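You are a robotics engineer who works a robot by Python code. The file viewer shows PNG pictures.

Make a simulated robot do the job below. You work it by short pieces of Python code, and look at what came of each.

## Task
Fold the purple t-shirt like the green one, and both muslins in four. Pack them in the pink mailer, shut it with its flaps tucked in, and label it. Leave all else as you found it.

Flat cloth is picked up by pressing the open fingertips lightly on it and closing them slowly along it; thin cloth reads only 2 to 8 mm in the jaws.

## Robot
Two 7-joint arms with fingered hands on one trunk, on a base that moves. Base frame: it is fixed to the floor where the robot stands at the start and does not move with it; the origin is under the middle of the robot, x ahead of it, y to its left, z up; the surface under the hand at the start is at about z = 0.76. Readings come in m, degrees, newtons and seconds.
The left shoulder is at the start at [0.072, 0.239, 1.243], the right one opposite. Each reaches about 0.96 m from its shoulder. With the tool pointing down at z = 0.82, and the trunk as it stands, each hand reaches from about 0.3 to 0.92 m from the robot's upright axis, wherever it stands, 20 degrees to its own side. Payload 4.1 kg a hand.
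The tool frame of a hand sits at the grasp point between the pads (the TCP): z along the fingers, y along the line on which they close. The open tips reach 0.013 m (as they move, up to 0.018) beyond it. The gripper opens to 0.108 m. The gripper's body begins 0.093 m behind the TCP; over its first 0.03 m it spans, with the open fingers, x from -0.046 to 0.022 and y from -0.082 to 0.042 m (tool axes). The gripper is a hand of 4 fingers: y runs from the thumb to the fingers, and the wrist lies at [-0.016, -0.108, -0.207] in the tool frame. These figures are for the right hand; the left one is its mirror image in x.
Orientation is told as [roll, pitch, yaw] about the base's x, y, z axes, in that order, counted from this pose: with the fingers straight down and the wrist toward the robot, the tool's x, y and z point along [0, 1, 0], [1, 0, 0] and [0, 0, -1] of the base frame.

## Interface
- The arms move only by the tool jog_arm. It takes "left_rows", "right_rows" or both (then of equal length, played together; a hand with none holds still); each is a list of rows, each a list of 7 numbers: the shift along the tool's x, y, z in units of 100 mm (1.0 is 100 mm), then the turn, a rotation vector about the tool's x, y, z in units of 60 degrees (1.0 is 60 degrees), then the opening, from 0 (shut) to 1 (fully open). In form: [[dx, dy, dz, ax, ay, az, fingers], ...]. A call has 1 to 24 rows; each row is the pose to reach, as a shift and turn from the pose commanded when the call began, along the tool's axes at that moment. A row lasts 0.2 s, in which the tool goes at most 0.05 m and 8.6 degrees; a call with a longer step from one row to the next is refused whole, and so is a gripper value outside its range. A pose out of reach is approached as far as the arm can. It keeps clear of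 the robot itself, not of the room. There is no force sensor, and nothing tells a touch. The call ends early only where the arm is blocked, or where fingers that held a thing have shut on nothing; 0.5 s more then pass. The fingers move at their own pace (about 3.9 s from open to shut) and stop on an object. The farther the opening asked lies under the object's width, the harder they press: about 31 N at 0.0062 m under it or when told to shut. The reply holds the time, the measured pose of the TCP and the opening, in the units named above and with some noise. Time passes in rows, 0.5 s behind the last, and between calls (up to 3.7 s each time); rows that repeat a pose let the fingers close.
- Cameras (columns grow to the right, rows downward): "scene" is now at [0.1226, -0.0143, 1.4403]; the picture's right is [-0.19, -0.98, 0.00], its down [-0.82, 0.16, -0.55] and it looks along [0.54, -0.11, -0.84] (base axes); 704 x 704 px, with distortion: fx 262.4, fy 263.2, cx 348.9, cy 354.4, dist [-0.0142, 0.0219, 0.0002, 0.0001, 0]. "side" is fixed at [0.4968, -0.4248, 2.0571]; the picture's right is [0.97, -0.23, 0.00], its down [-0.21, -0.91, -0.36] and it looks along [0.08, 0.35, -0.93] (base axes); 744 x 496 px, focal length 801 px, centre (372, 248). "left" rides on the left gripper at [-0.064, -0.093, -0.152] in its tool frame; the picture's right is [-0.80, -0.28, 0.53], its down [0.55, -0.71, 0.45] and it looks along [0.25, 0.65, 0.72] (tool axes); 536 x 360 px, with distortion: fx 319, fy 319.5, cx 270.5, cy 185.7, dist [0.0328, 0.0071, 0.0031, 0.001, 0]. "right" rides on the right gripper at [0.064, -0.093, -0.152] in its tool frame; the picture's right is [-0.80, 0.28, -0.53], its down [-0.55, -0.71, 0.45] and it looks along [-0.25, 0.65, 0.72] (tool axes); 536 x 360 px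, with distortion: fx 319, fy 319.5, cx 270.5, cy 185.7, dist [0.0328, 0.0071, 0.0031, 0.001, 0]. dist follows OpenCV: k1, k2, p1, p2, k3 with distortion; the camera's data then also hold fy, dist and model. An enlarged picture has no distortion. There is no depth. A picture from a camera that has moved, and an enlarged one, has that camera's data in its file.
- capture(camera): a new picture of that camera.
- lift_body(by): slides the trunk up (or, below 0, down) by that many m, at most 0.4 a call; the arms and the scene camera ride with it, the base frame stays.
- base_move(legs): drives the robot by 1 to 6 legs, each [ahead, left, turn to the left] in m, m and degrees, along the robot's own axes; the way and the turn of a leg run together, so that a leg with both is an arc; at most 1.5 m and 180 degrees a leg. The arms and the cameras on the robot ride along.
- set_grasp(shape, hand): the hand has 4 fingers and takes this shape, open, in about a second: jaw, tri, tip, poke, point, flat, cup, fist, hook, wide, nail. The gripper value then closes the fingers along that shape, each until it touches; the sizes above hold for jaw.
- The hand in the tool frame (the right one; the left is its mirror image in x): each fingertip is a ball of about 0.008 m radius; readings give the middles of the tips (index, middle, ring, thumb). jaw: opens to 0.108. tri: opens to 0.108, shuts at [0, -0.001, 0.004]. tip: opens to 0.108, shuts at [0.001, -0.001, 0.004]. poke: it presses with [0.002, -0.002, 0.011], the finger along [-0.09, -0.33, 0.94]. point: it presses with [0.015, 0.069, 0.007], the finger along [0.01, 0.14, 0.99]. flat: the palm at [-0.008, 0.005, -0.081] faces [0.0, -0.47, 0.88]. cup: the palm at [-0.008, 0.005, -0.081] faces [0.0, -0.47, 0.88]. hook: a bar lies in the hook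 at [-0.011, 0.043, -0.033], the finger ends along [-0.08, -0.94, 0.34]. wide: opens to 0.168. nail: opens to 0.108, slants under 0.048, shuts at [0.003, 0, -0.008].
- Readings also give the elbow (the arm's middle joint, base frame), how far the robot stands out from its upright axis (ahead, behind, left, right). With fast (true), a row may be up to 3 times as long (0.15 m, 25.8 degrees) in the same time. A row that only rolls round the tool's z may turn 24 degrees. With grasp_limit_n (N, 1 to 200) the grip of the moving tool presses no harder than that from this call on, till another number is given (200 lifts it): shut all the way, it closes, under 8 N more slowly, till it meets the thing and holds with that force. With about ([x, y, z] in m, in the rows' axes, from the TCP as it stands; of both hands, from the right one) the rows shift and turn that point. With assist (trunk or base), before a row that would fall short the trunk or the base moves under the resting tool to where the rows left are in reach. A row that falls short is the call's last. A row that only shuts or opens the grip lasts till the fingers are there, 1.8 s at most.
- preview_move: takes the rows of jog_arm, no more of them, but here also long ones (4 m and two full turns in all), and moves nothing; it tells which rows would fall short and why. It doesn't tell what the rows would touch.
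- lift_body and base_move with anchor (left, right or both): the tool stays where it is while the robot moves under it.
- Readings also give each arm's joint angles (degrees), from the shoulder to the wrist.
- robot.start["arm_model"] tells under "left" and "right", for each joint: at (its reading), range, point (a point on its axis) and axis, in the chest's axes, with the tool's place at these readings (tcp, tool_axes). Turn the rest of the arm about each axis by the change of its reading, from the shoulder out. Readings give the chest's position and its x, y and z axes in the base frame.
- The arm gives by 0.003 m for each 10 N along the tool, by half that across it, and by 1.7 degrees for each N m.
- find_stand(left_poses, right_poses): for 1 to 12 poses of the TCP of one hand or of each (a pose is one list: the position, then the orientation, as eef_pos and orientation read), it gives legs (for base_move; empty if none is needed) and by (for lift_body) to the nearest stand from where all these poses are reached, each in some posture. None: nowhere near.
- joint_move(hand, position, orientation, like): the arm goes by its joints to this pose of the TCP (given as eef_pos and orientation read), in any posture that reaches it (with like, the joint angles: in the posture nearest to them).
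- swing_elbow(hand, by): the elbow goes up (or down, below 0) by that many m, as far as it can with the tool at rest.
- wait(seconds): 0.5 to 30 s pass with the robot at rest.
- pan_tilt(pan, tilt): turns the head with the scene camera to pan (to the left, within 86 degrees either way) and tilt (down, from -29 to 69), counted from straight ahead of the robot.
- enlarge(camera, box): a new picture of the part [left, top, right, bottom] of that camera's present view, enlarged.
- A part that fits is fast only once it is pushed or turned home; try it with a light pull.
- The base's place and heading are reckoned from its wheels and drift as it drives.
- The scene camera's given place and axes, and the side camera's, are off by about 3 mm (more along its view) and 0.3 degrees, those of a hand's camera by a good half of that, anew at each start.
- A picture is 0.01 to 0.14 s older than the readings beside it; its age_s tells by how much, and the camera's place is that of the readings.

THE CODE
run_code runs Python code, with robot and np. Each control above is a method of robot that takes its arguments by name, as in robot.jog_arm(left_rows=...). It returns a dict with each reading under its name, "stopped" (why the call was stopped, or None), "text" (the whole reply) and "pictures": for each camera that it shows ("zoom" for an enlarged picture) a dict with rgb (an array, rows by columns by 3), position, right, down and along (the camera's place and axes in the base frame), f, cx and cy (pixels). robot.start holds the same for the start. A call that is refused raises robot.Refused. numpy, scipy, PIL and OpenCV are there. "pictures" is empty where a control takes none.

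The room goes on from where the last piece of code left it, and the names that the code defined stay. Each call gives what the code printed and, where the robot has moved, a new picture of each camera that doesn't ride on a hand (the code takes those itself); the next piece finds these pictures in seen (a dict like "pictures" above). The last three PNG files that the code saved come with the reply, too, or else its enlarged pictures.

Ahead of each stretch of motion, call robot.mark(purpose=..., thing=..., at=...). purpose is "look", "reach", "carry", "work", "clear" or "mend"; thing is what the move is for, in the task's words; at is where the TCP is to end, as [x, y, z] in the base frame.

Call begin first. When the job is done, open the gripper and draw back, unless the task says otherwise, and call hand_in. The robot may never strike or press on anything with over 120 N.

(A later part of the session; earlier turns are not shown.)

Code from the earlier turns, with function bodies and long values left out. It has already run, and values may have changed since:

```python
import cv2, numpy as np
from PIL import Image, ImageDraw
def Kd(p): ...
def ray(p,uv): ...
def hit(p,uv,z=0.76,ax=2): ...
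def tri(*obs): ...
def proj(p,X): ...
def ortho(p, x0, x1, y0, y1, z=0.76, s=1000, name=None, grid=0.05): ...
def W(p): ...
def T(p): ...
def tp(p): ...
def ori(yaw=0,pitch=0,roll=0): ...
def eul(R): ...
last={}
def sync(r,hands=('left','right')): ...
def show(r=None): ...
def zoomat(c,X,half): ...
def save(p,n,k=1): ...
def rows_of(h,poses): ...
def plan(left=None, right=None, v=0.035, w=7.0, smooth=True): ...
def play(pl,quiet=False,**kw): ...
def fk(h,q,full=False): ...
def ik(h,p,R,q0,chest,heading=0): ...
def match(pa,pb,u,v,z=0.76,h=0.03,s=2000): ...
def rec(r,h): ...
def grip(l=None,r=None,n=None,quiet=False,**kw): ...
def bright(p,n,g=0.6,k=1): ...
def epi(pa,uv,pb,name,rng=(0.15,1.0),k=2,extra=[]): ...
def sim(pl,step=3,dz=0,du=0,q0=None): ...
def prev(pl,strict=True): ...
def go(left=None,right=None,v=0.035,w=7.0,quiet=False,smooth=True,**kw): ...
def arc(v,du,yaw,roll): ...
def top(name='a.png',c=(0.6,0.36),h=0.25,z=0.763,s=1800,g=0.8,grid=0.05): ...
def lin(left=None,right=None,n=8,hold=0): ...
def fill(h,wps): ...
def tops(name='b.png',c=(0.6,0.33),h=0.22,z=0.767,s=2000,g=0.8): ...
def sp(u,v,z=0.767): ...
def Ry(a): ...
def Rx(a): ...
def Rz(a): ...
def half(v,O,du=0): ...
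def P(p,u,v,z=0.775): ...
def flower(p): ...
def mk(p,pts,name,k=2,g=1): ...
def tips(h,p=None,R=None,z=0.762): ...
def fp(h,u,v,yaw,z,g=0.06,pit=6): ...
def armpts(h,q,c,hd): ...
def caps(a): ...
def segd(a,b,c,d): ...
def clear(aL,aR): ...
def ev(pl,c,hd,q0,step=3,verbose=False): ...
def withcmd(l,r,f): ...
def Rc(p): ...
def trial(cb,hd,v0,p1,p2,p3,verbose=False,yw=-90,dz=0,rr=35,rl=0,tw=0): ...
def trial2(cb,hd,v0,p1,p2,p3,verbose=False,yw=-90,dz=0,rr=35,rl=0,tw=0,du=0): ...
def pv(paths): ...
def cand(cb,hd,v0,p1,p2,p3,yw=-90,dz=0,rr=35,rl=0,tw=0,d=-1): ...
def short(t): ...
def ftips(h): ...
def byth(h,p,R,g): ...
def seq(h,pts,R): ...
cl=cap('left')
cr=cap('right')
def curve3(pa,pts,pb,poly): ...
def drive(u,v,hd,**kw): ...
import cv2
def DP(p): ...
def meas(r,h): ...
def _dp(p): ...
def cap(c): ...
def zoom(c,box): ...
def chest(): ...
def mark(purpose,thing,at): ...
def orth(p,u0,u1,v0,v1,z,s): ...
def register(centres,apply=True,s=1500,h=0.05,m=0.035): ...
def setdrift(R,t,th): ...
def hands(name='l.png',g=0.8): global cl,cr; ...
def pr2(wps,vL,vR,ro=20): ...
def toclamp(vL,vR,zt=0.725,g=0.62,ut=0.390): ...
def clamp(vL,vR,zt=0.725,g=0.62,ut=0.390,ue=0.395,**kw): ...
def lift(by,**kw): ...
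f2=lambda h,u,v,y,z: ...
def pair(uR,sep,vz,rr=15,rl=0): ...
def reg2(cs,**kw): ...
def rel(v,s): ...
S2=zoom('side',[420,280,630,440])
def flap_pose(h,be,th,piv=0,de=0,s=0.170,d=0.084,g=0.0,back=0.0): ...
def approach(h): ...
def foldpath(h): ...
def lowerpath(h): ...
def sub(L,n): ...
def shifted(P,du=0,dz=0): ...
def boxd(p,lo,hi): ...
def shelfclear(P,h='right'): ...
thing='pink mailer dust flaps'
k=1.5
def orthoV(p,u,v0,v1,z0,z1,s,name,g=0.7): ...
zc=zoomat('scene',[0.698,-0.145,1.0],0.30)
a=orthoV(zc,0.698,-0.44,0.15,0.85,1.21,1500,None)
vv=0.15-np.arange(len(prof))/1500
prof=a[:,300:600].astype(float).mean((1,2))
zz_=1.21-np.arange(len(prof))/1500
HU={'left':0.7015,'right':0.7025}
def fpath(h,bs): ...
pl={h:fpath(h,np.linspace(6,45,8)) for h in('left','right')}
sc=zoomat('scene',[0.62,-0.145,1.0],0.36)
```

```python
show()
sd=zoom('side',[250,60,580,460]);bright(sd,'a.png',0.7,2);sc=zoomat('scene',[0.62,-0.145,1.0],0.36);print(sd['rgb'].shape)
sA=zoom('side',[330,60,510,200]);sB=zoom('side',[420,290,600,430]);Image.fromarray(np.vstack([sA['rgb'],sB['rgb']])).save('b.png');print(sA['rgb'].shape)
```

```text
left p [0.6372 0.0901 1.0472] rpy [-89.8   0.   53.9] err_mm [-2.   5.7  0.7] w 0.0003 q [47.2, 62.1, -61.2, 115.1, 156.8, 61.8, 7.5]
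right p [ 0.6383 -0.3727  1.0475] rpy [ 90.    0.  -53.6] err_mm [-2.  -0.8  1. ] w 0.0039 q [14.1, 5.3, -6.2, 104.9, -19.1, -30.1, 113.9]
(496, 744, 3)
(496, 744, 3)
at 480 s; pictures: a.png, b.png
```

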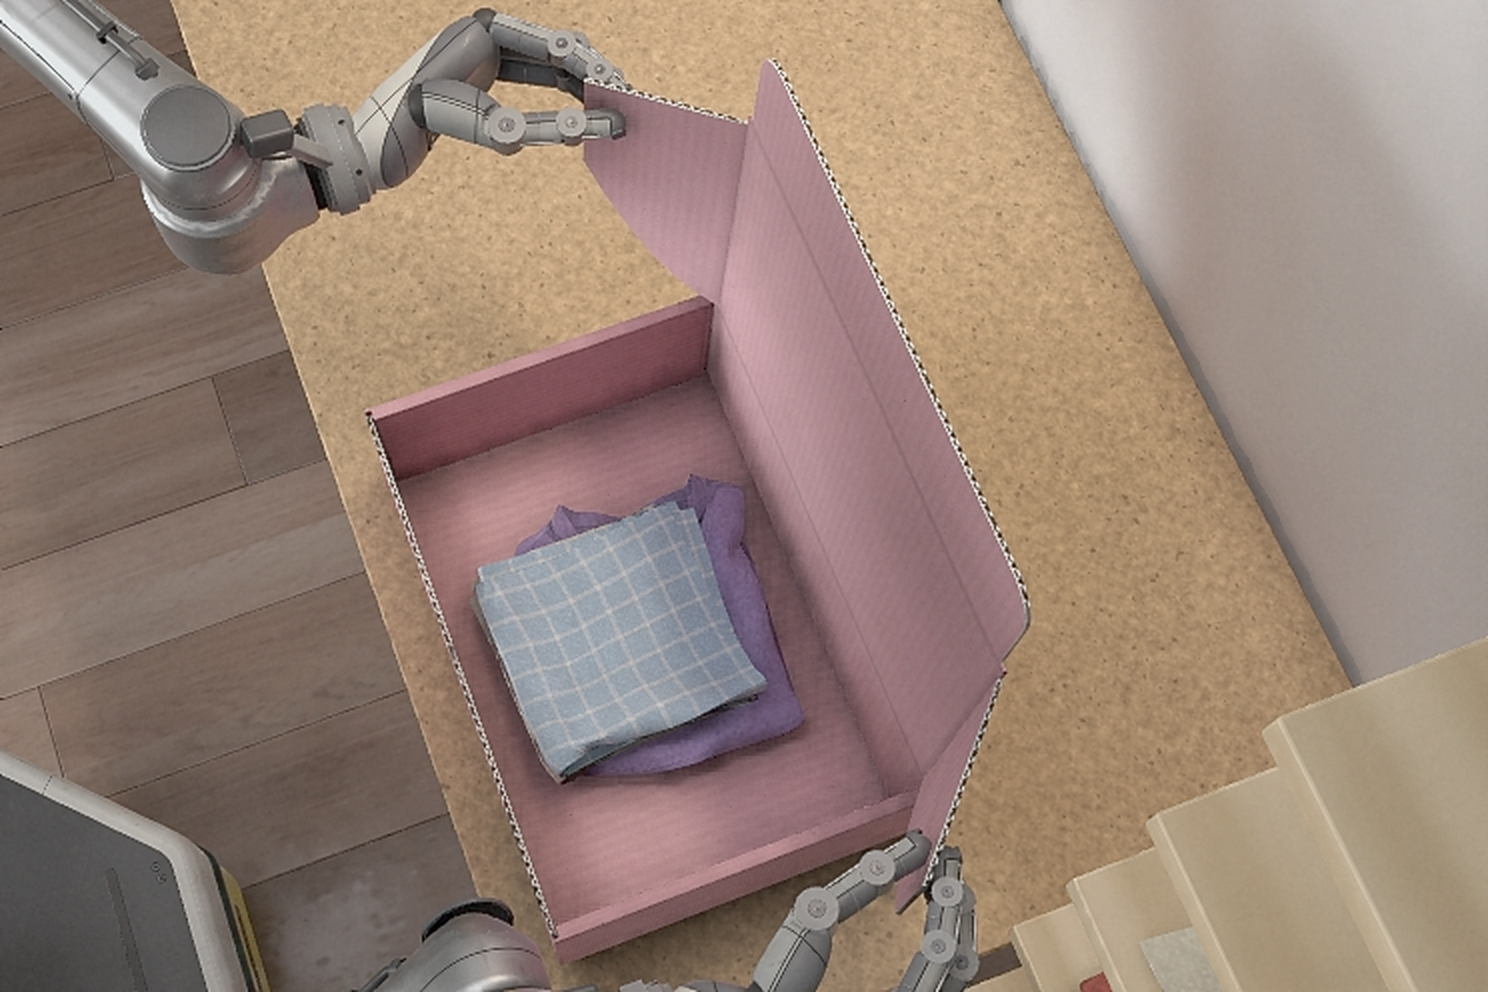

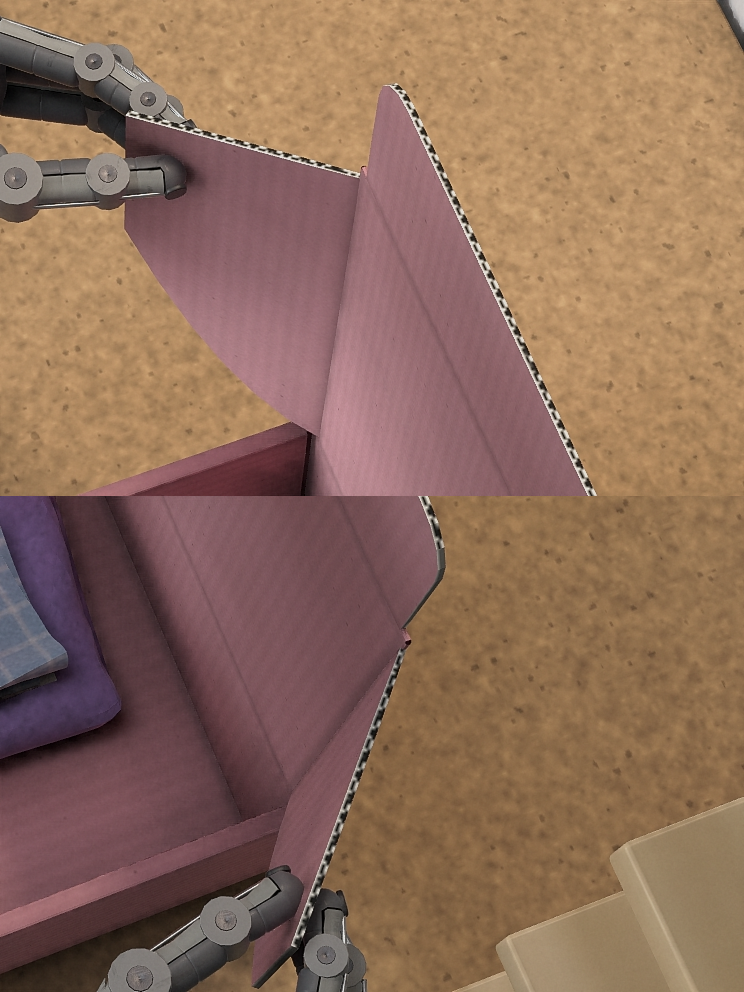

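```python
q=1.4
for n,a,b in(('Lcorner',(243,290),(sA,(365,170))),('Rcorner',(733,286),(sB,(408,141))),('Ltip',(128,401),(sA,(127,114))),('Rtip',(851,397),(sB,(293,452))),('Lhinge',(297,563),(sA,(315,436))),('FL',(249,783),(sd,(368/2,413/2))),('FR',(739,779),(sd,(553/2,942/2)))):
    print(n,tri((sc,(a[0]/q,a[1]/q)),b))
print(last['text'][-700:])
```

```text
Lcorner (array([0.6932, 0.0246, 1.1107]), np.float64(0.0016112426557983648))
Rcorner (array([ 0.6961, -0.3084,  1.1128]), np.float64(0.00022170506341778583))
Ltip (array([0.6231, 0.1005, 1.0725]), np.float64(0.00025428358850492443))
Rtip (array([ 0.6256, -0.3868,  1.0735]), np.float64(0.0016478814238527252))
Lhinge (array([0.6826, 0.0256, 0.8794]), np.float64(0.0010480196502573942))
FL (array([0.4456, 0.0317, 0.8798]), np.float64(0.0011823852033059177))
FR (array([ 0.4468, -0.3235,  0.8828]), np.float64(0.0011252386800497869))
: [90.0, 0.0, -44.9]
right_width: 0.0039
right_shape: jaw
right_fingertips: [[0.0075, 0.008, 0.004], [-0.0098, 0.0089, 0.0034], [-0.0272, 0.0087, -0.0002], [0.0009, -0.0064, 0.0021]]
right_joint angles: [14.1, 5.3, -6.2, 104.9, -19.1, -30.1, 113.9]
right_elbow: [0.1671, -0.379, 0.882]
left joints allow a turn about the tool's z of: [360.0, 0.0]
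right joints allow a turn about the tool's z of: [120.0, -320.0]
trunk travel left (down, up): [-0.752, 0.188]
robot x, y, heading: [-0.0673, -0.1464, 8.8]
stands out: [0.75, 0.29, 0.6, 0.32]
chest position: [-0.0637, -0.1446, 1.2445]
chest axes: [[0.9886, 0.1507, -0.0027], [-0.1507, 0.9886, -0.0009], [0.0025, 0.0013, 1.0]]
head pan, tilt: [0.0, 53.9]
at 480 s; pictures: none, as the robot has not moved
```

```python
print('FR bottom',tri((sc,(712/q,860/q)),(sd,(566/2,962/2))))
def lowerpath(h,ts): return [flap_pose(h,98,t,np.interp(t,[39,90],[61,0]),-18) for t in ts]
full={h:fpath(h,np.linspace(52,98,8))+lowerpath(h,np.linspace(86,39,12)) for h in('left','right')}
print(short(pv(full)))
print(ev(full,chest()[0],chest()[1],{h:last[h+'_joint angles'] for h in full},2,True)[:3])
```

```text
FR bottom (array([ 0.4501, -0.3239,  0.7669]), np.float64(0.0006767112926032733))
every row is in reach
0 [ 47.  59. -61. 116. 157.  68.   5.] [ 14.  -0.  -5. 104. -26. -30. 114.] [0. 0.] cl 0.36 elL [0.23 0.37 1.13] elR [ 0.1  -0.38  0.88]
2 [ 47.  54. -61. 118. 156.  79.   1.] [ 13. -11.  -1. 103. -39. -29. 115.] [0. 0.] cl 0.29 elL [0.24 0.35 1.11] elR [ 0.09 -0.3   0.89]
4 [ 48.  48. -61. 117. 155.  90.  -3.] [ 13. -22.   3. 100. -58. -25. 122.] [0. 0.] cl 0.19 elL [0.26 0.32 1.09] elR [ 0.08 -0.24  0.9 ]
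6 [ 49.  41. -61. 115. 152. 100.  -6.] [ 13. -22.   0.  96. -79. -31. 143.] [0. 0.] cl 0.11 elL [0.28 0.28 1.08] elR [ 0.08 -0.24  0.9 ]
8 [ 49.  38. -61. 115. 151. 105.  -7.] [ 12. -22.  -3.  95. -85. -36. 149.] [0. 0.] cl 0.06 elL [0.28 0.27 1.07] elR [ 0.07 -0.24  0.9 ]
10 [ 47.  38. -62. 118. 151. 107.  -6.] [  7. -22.  -6.  98. -82. -37. 147.] [0. 0.] cl 0.06 elL [0.27 0.27 1.06] elR [ 0.05 -0.24  0.9 ]
12 [ 45.  39. -63. 120. 151. 108.  -5.] [  3. -22.  -9. 101. -81. -37. 147.] [0. 0.] cl 0.06 elL [0.26 0.27 1.05] elR [ 0.03 -0.24  0.89]
14 [ 42.  39. -64. 122. 150. 108.  -4.] [ -1. -22. -10. 102. -80. -36. 147.] [0. 0.] cl 0.07 elL [0.25 0.28 1.03] elR [ 0.   -0.24  0.89]
16 [ 40.  39. -65. 122. 150. 108.  -2.] [ -5. -22. -11. 102. -79. -35. 149.] [0. 0.] cl 0.08 elL [0.24 0.28 1.02] elR [-0.02 -0.24  0.89]
18 [ 38.  39. -66. 121. 150. 106.   0.] [ -7. -21. -12. 101. -79. -34. 150.] [0. 0.] cl 0.08 elL [0.23 0.28 1.01] elR [-0.03 -0.24  0.89]
19 [ 37.  39. -66. 121. 150. 104.   1.] [ -8. -20. -12. 101. -78. -33. 151.] [0. 0.] cl 0.09 elL [0.22 0.28 1.01] elR [-0.04 -0.25  0.89]
(np.float64(0.00411474431124286), np.float64(0.05993370774044781), np.float64(1.0000000000000036))
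at 480 s; pictures: scene, side
```

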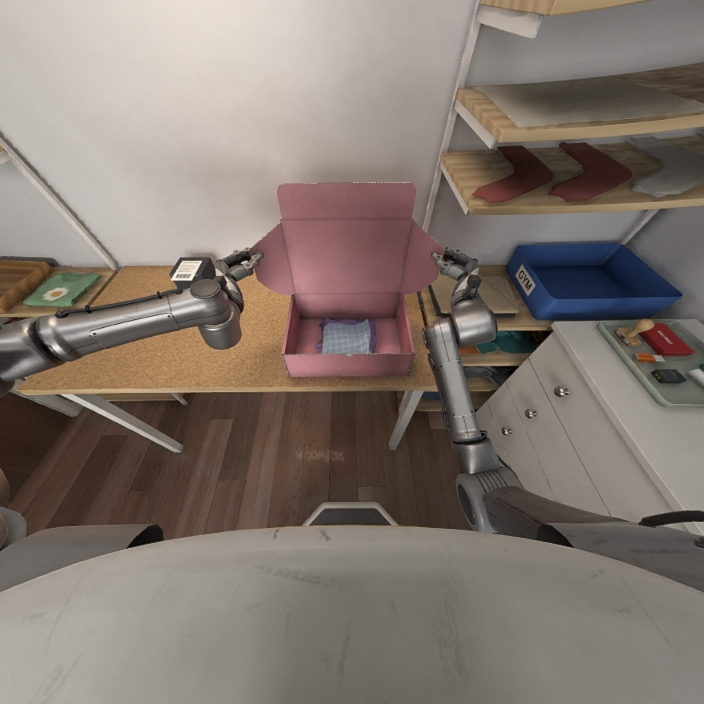

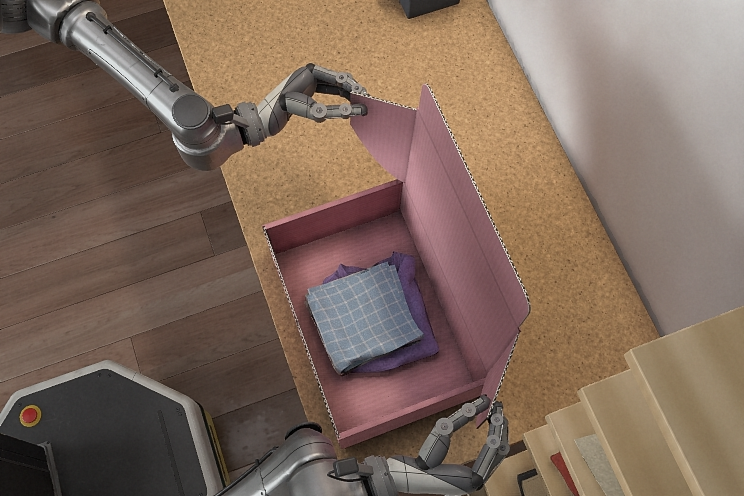

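```python
bs=np.linspace(50,98,10)
pl={h:[flap_pose(h,b,90,0,np.interp(b,[0,30,98],[12,16,-18]),s=np.interp(b,[45,75],[0.170,0.1665])) for b in bs] for h in('left','right')};prev(pl)
mark('work',thing,pl['right'][-1][0]);r=play(pl,grasp_limit_n=11)
hands();sc=zoomat('scene',[0.60,-0.145,1.0],0.36);bright(sc,'a.png',0.7,1.4);sd=zoom('side',[250,60,580,460]);bright(sd,'b.png',0.7,2)
```

```text
left p [0.6124 0.015  1.0444] rpy [-89.9  -0.4  80.3] err_mm [-2.4  3.1  1.4] w 0.0 q [45.5, 36.8, -55.9, 114.6, 146.9, 101.8, -11.6]
right p [ 0.6142 -0.2999  1.0447] rpy [ 90.3  -0.2 -80.2] err_mm [-1.6 -0.4  1.7] w 0.0021 q [21.3, 8.8, -32.6, 95.3, -64.2, -69.2, 162.3]
at 484 s; pictures: scene, side, l.png, a.png, b.png
```

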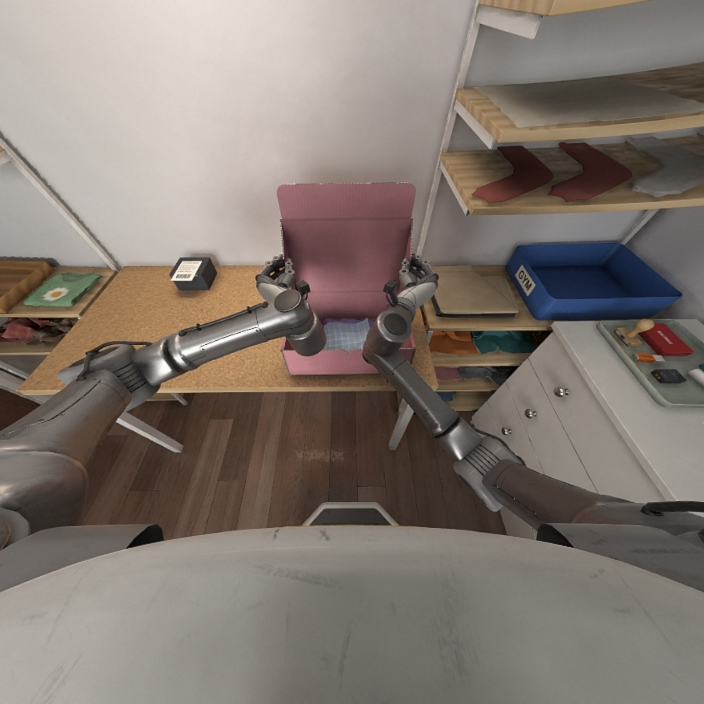

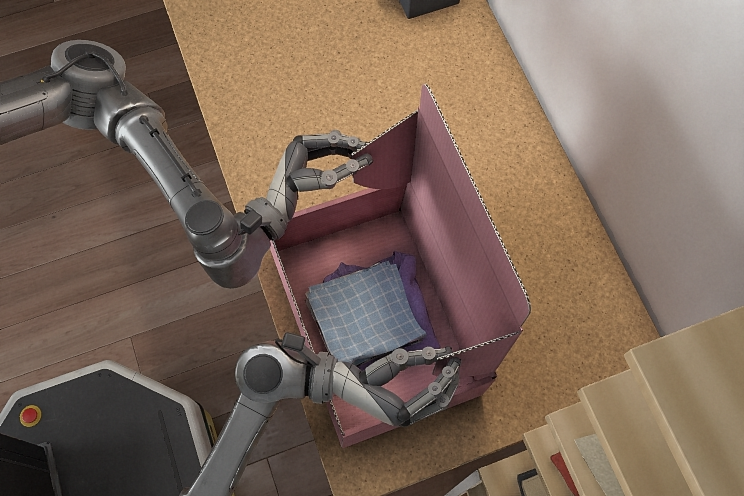

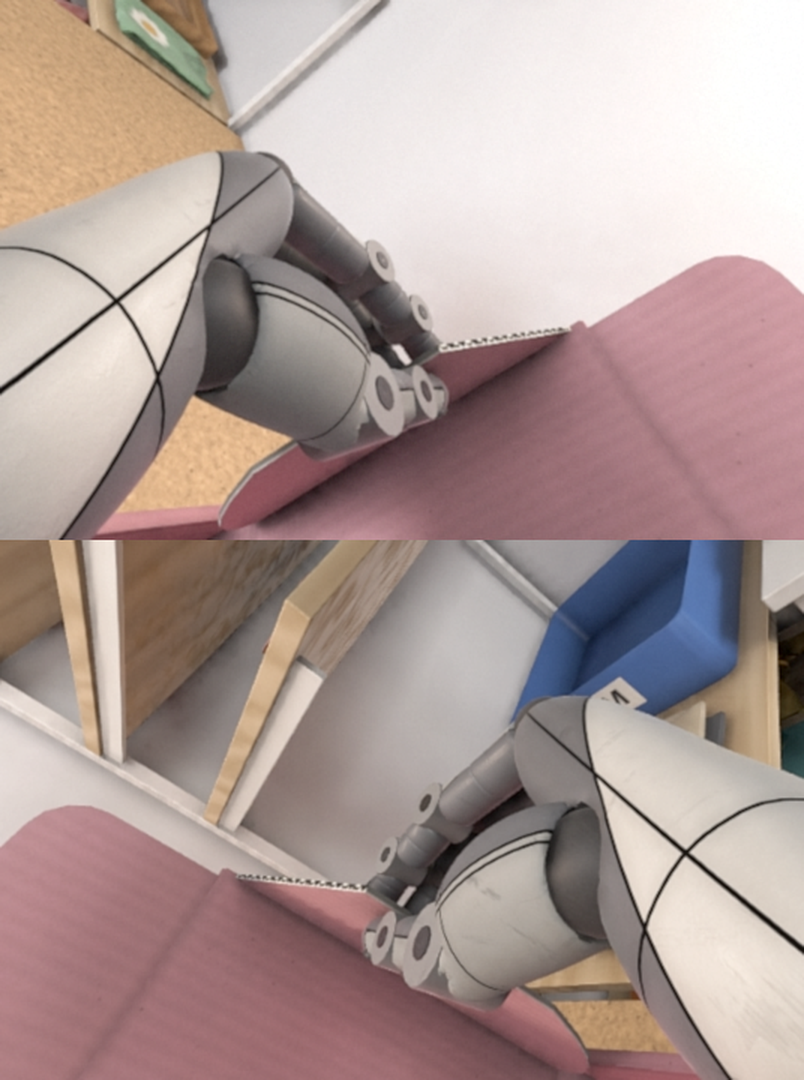

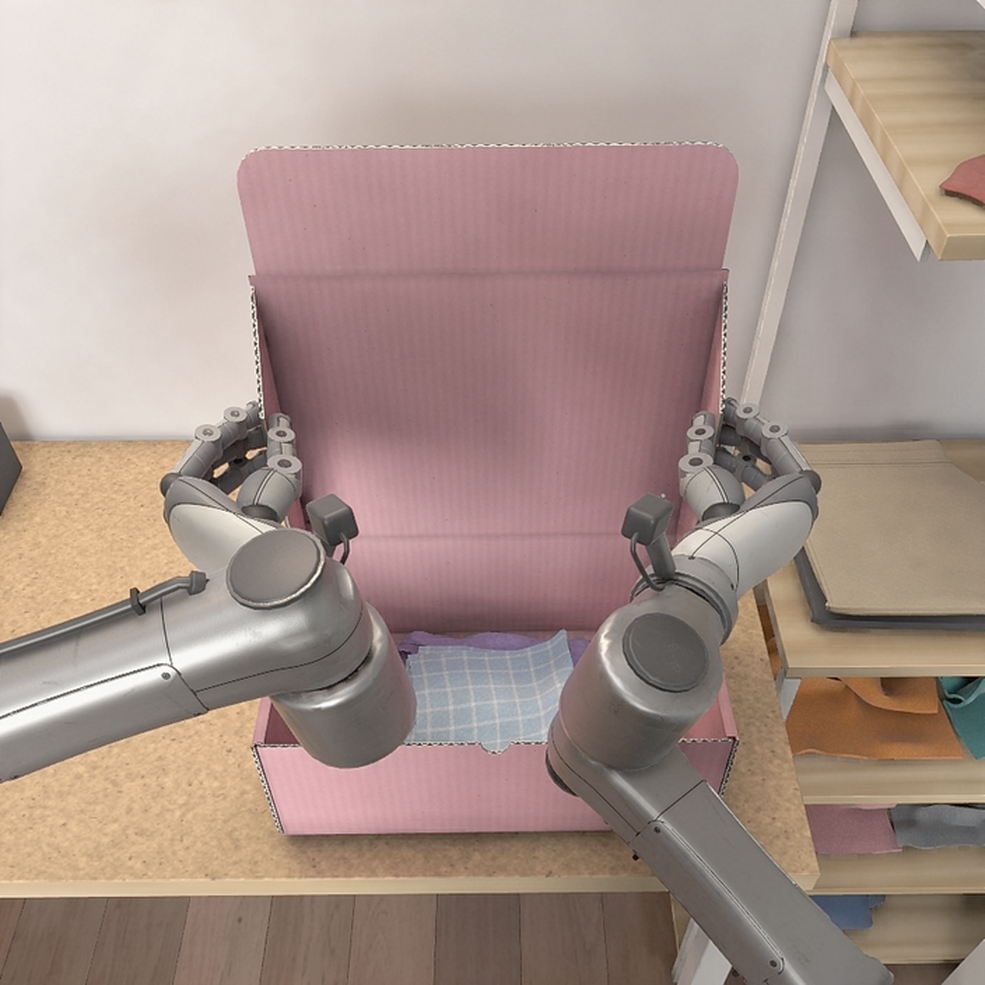

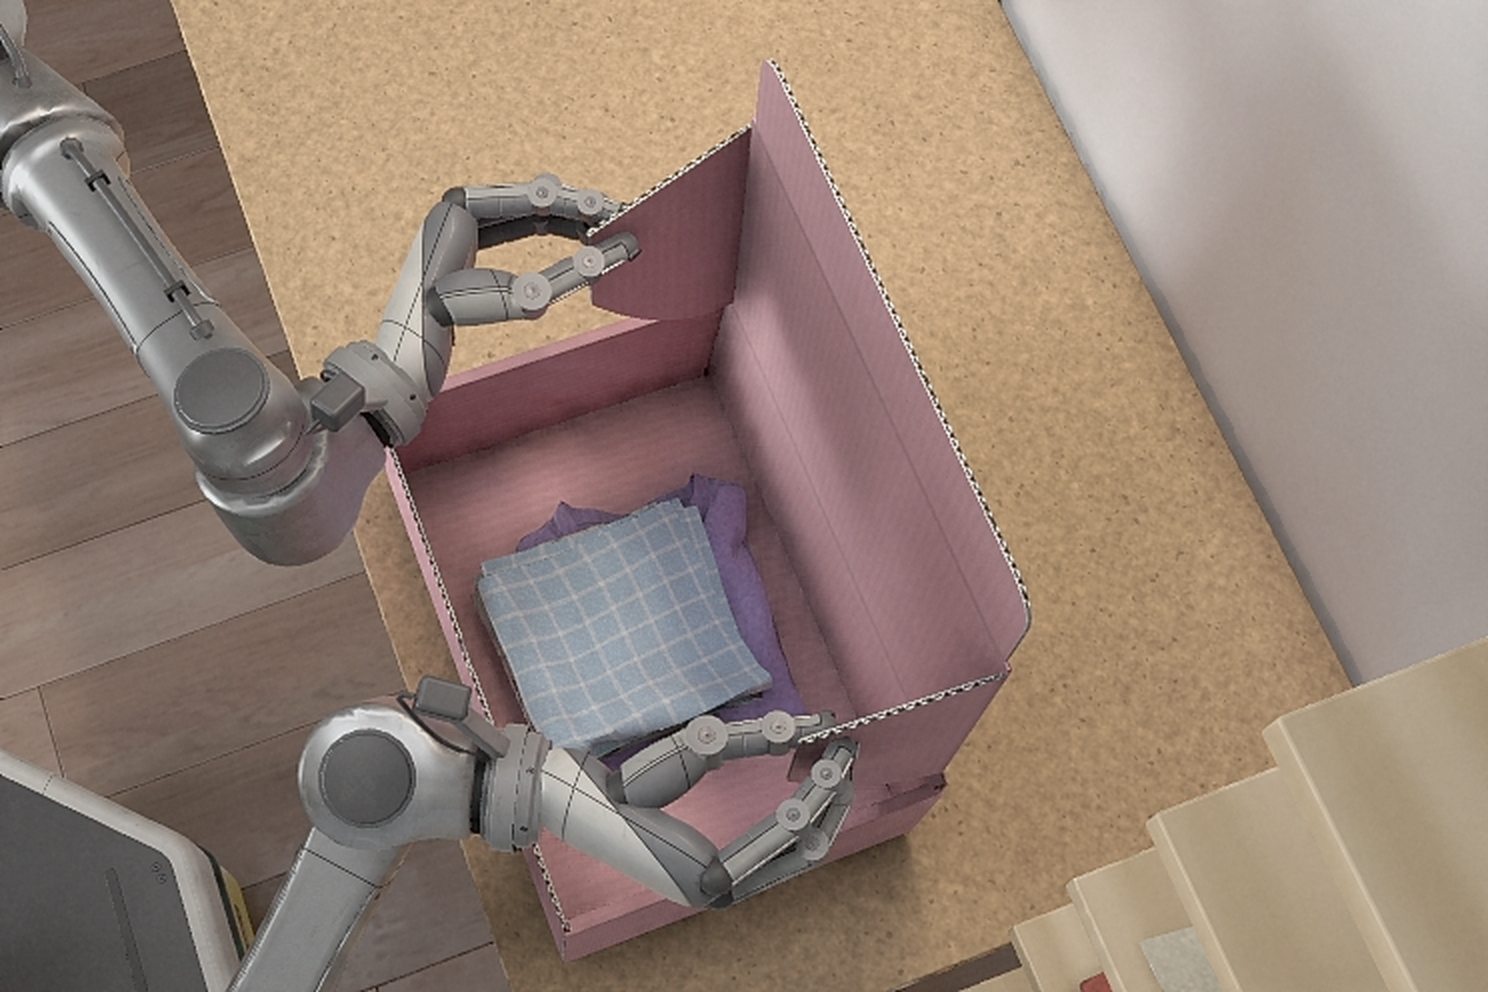

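```python
q=1.4
sR=zoomat('side',[0.455,-0.32,0.83],0.05);cR=zoomat('scene',[0.455,-0.32,0.83],0.09);cL=zoomat('scene',[0.455,0.03,0.83],0.09)
print('FRtop',tri((sc,(739/q,737/q)),(sd,(565/2,937/2))))
print('Rcorner',tri((sc,(727/q,270/q)),(sd,(1009/2,668/2))),'Lcorner',tri((sc,(248/q,274/q)),(sd,(753/2,122/2))))
print('rear R bottom',hit(sd,(908/2,836/2),0.761),'rear R top',hit(sd,(944/2,787/2),0.877), 'before',hit(S2,(263,355),0.761))
print('FL top z if u=.46',hit(sc,(252/q,743/q),0.46,0),'FL bottom',[hit(sc,(283/q,833/q),u,0).round(4) for u in(0.44,0.45,0.46)])
bright(sR,'a.png',0.6);bright(cL,'b.png',0.7)
```

```text
FRtop (array([ 0.4543, -0.3247,  0.8959]), np.float64(0.0014426119532330612))
Rcorner (array([ 0.6985, -0.3079,  1.1129]), np.float64(0.0010689561497456265)) Lcorner (array([0.6931, 0.0235, 1.112 ]), np.float64(0.0030059205927721417))
rear R bottom [ 0.6865 -0.3242  0.761 ] rear R top [ 0.6961 -0.3189  0.877 ] before [ 0.7014 -0.3252  0.761 ]
FL top z if u=.46 [0.46   0.0365 0.8825] FL bottom [array([0.44  , 0.0283, 0.7872]), array([0.45  , 0.0326, 0.7709]), array([0.46  , 0.0369, 0.7547])]
at 484 s; pictures: a.png, b.png
```

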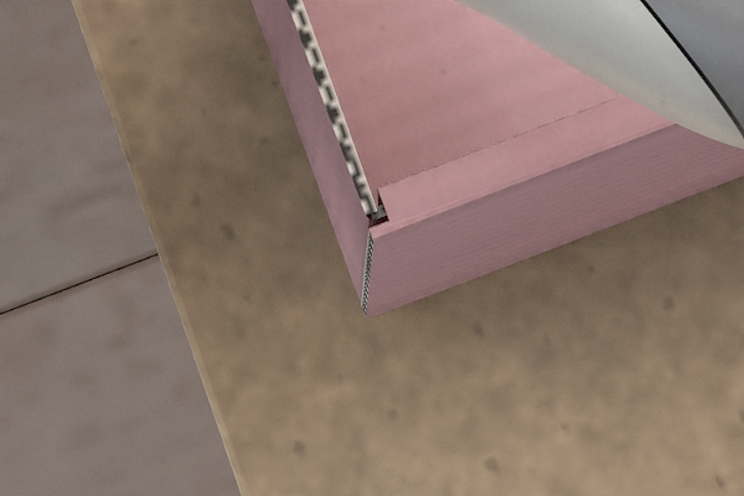

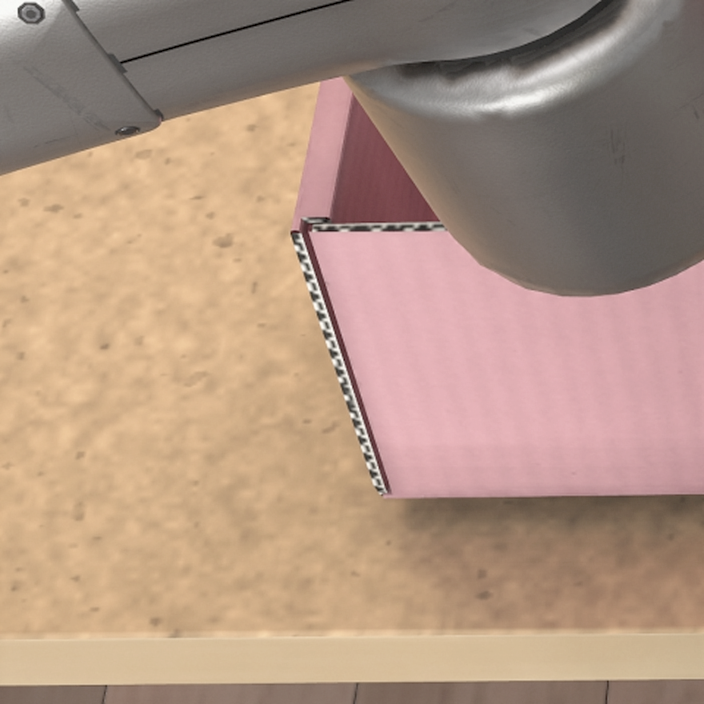

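```python
ts=np.linspace(88,60,9);H0=dict(HU);pl={'left':[],'right':[]}
for i,t in enumerate(ts):
    f=min(1,(i+1)/3)
    for h in pl:
        HU[h]=H0[h]-0.016*f
        pl[h].append(flap_pose(h,98,t,np.interp(t,[39,90],[61,0]),-18,s=0.1665))
prev(pl);mark('work','pink mailer lid',pl['right'][-1][0]);r=play(pl)
def look(c=[0.58,-0.145,0.95],hf=0.32):
    global sc,sd
    hands();sc=zoomat('scene',c,hf);bright(sc,'a.png',0.7,1.4);sd=zoom('side',[180,100,580,470]);bright(sd,'b.png',0.7,2)
look()
```

```text
left p [0.5246 0.0141 0.9791] rpy [-85.4   5.5  79.2] err_mm [-2.2  2.1 -0.3] w 0.0 q [22.6, 29.8, -44.9, 125.9, 136.2, 95.4, -21.7]
right p [ 0.5266 -0.2989  0.9802] rpy [ 85.5   5.7 -79.3] err_mm [-1.2  0.6  0.8] w 0.0027 q [7.7, 8.4, -36.9, 105.5, -64.9, -70.8, 162.4]
at 486 s; pictures: scene, side, l.png, a.png, b.png
```

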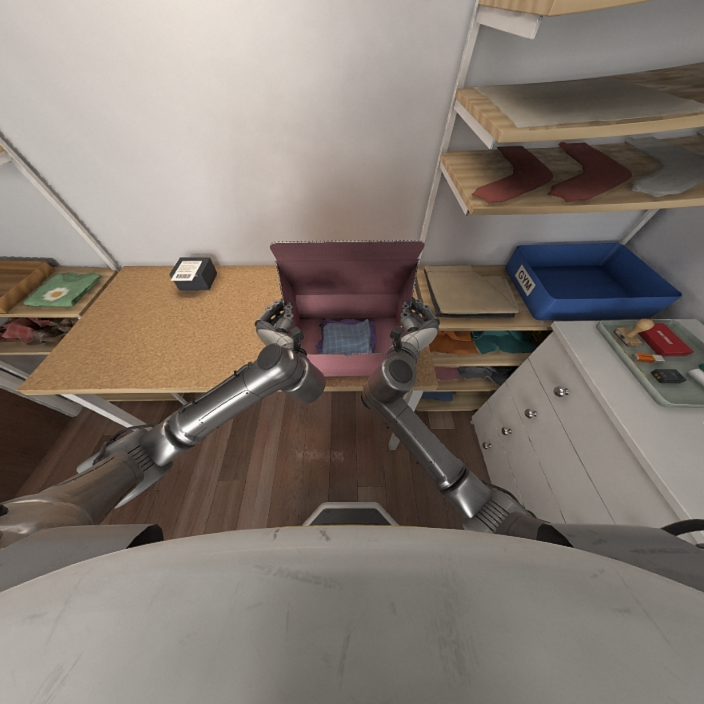

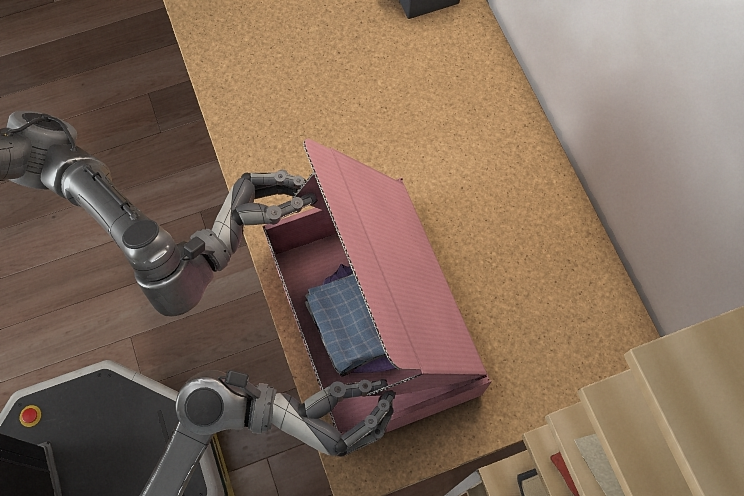

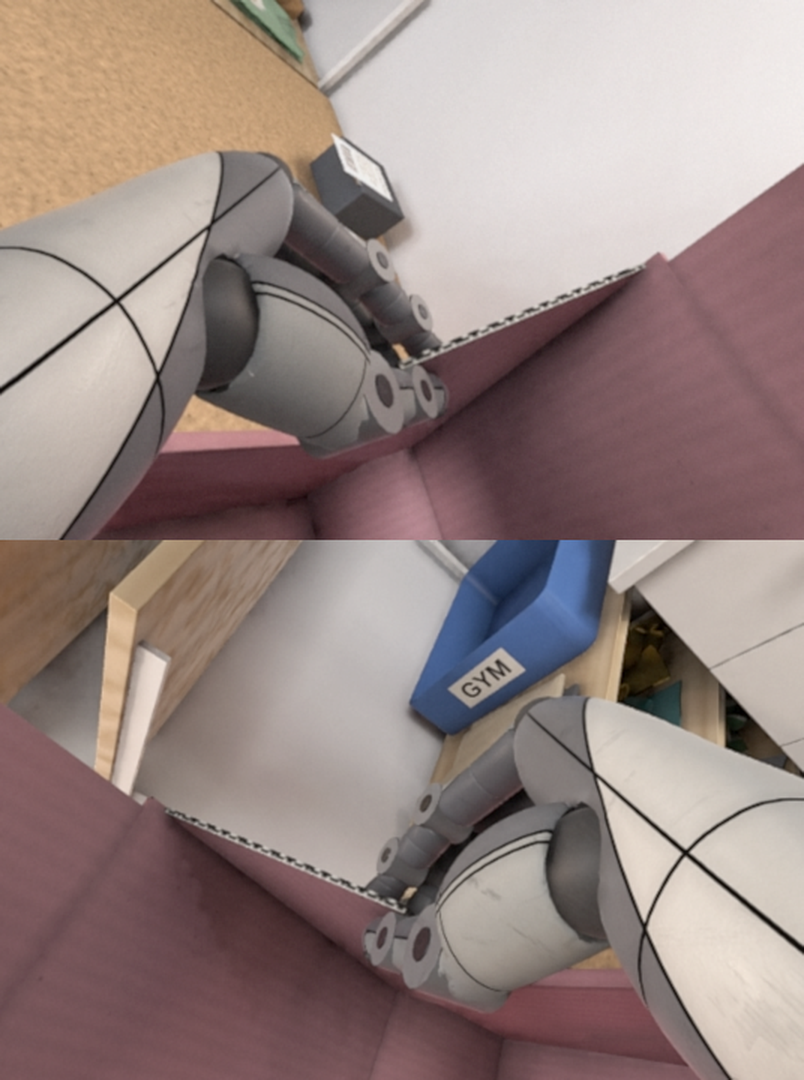

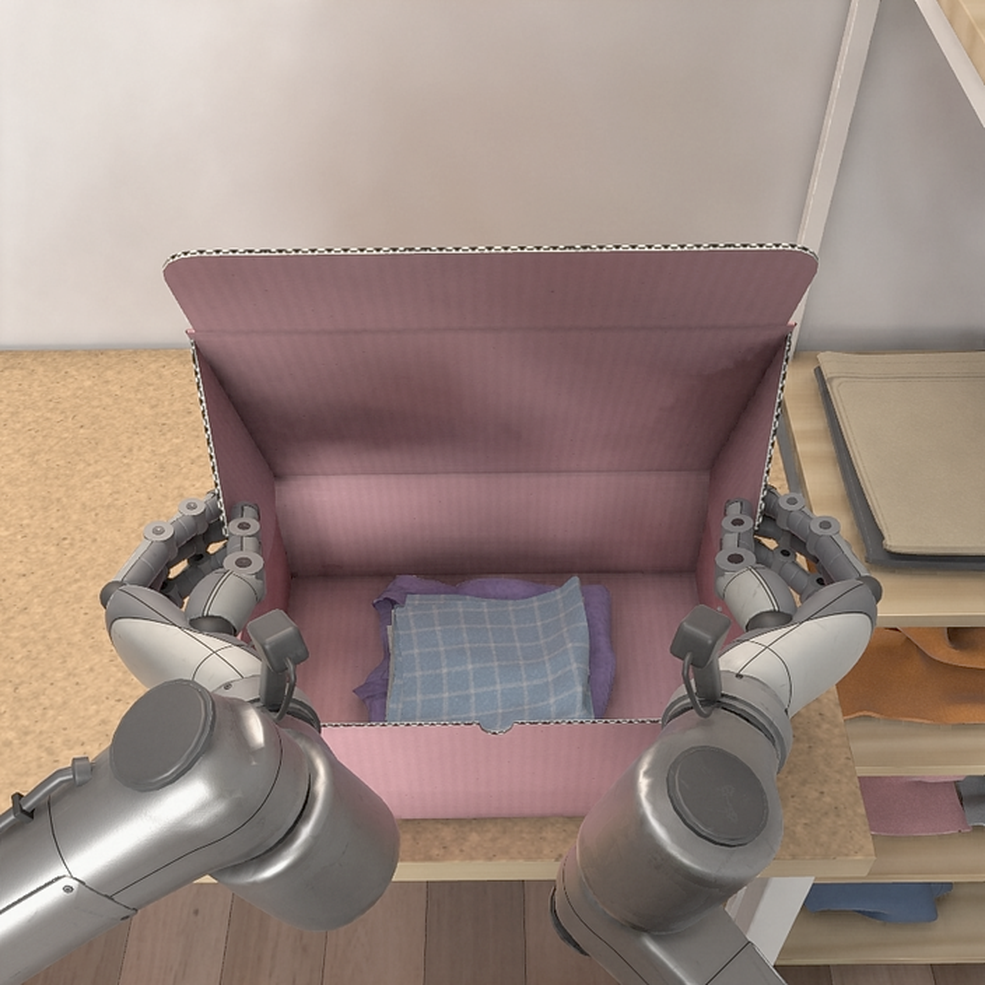

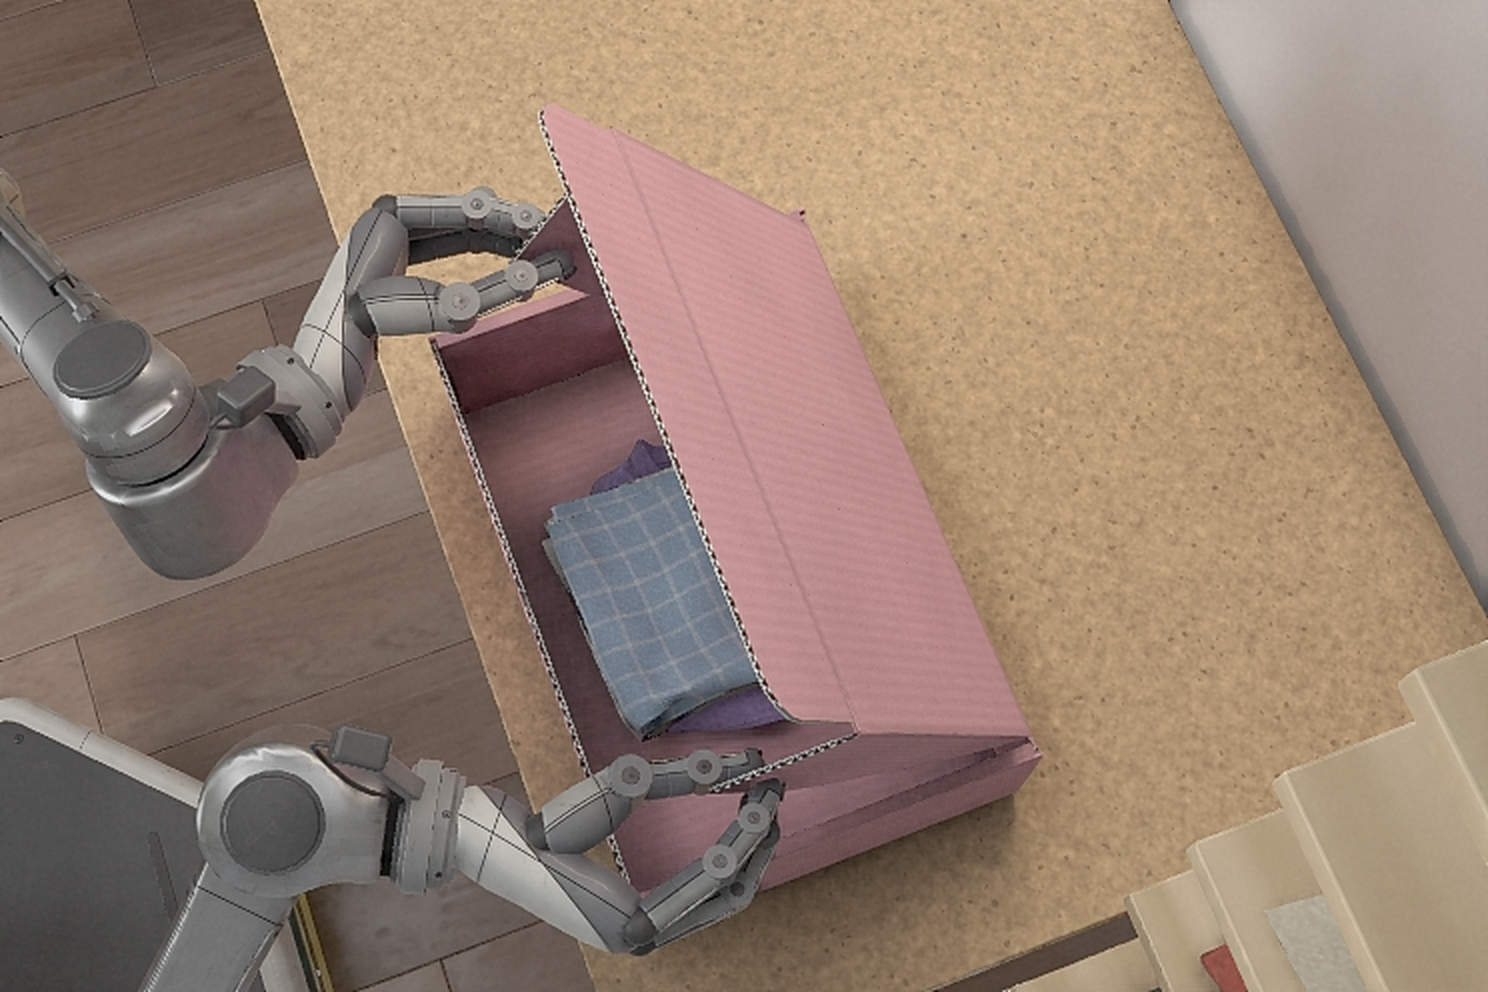

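```python
q=1.4
Lc=tri((sc,(187/q,329/q)),(sd,(612/2,127/2)))[0];Rc_=tri((sc,(796/q,324/q)),(sd,(858/2,733/2)))[0];print(Lc,Rc_)
print('tips',tri((cl,(402/1.5,365/1.5)),(sd,(520/2,257/2))),tri((cr,(406/1.5,369/1.5)),(sd,(710/2,791/2))))
print('hinge',hit(sd,(1030/2,738/2),0.879),hit(sd,(805/2,222/2),0.879),'front',hit(sd,(433/2,340/2),0.876),hit(sd,(620/2,865/2),0.876))
for h in('left','right'): print(flap_pose(h,98,60,s=0.191,d=0.102)[0],flap_pose(h,98,60,s=0.236,d=0)[0])
pl={h:[flap_pose(h,98 if t>44 else 98-(44-t)*0.8,t,np.interp(t,[39,90],[61,0]),-18,s=0.1665) for t in np.linspace(57,39,7)] for h in('left','right')};prev(pl)
Image.new('RGB',(8,8)).save('a.png')
```

```text
[0.5662 0.0229 1.0821] [ 0.5695 -0.3111  1.0828]
tips (array([0.505 , 0.0132, 0.9869]), np.float64(0.00010574335043378166)) (array([ 0.5024, -0.296 ,  0.9903]), np.float64(0.00149755127571787))
hinge [ 0.6844 -0.3117  0.879 ] [0.6808 0.0257 0.879 ] front [0.4462 0.0313 0.876 ] [ 0.4487 -0.2982  0.876 ]
[0.4995 0.0083 0.9897] [0.5645 0.0225 1.0791]
[ 0.5005 -0.2958  0.9897] [ 0.5655 -0.31    1.0791]
at 486 s; pictures: scene, side, a.png
```

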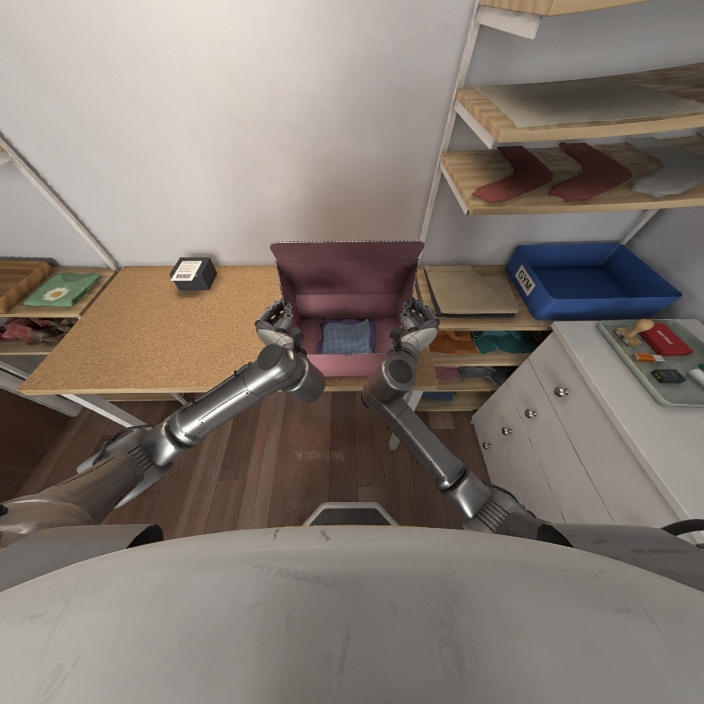

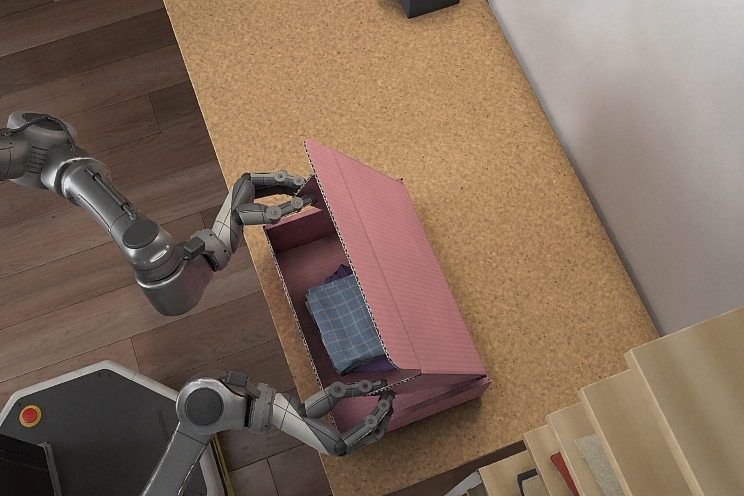

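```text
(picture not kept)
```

```python
mark('work','pink mailer lid',pl['right'][-1][0]);r=play(pl);look([0.55,-0.145,0.93],0.30)
```

```text
left p [0.4982 0.0199 0.917 ] rpy [-81.4   5.8  75. ] err_mm [-1.9  1.8  0.3] w 0.0 q [16.9, 33.1, -47.4, 124.9, 137.2, 88.8, -17.7]
right p [ 0.4993 -0.3057  0.9176] rpy [ 81.6   6.  -75. ] err_mm [-1.7 -0.1  0.9] w 0.003 q [1.4, 13.1, -38.9, 104.9, -63.9, -65.0, 166.5]
at 488 s; pictures: scene, side, l.png, a.png, b.png
```

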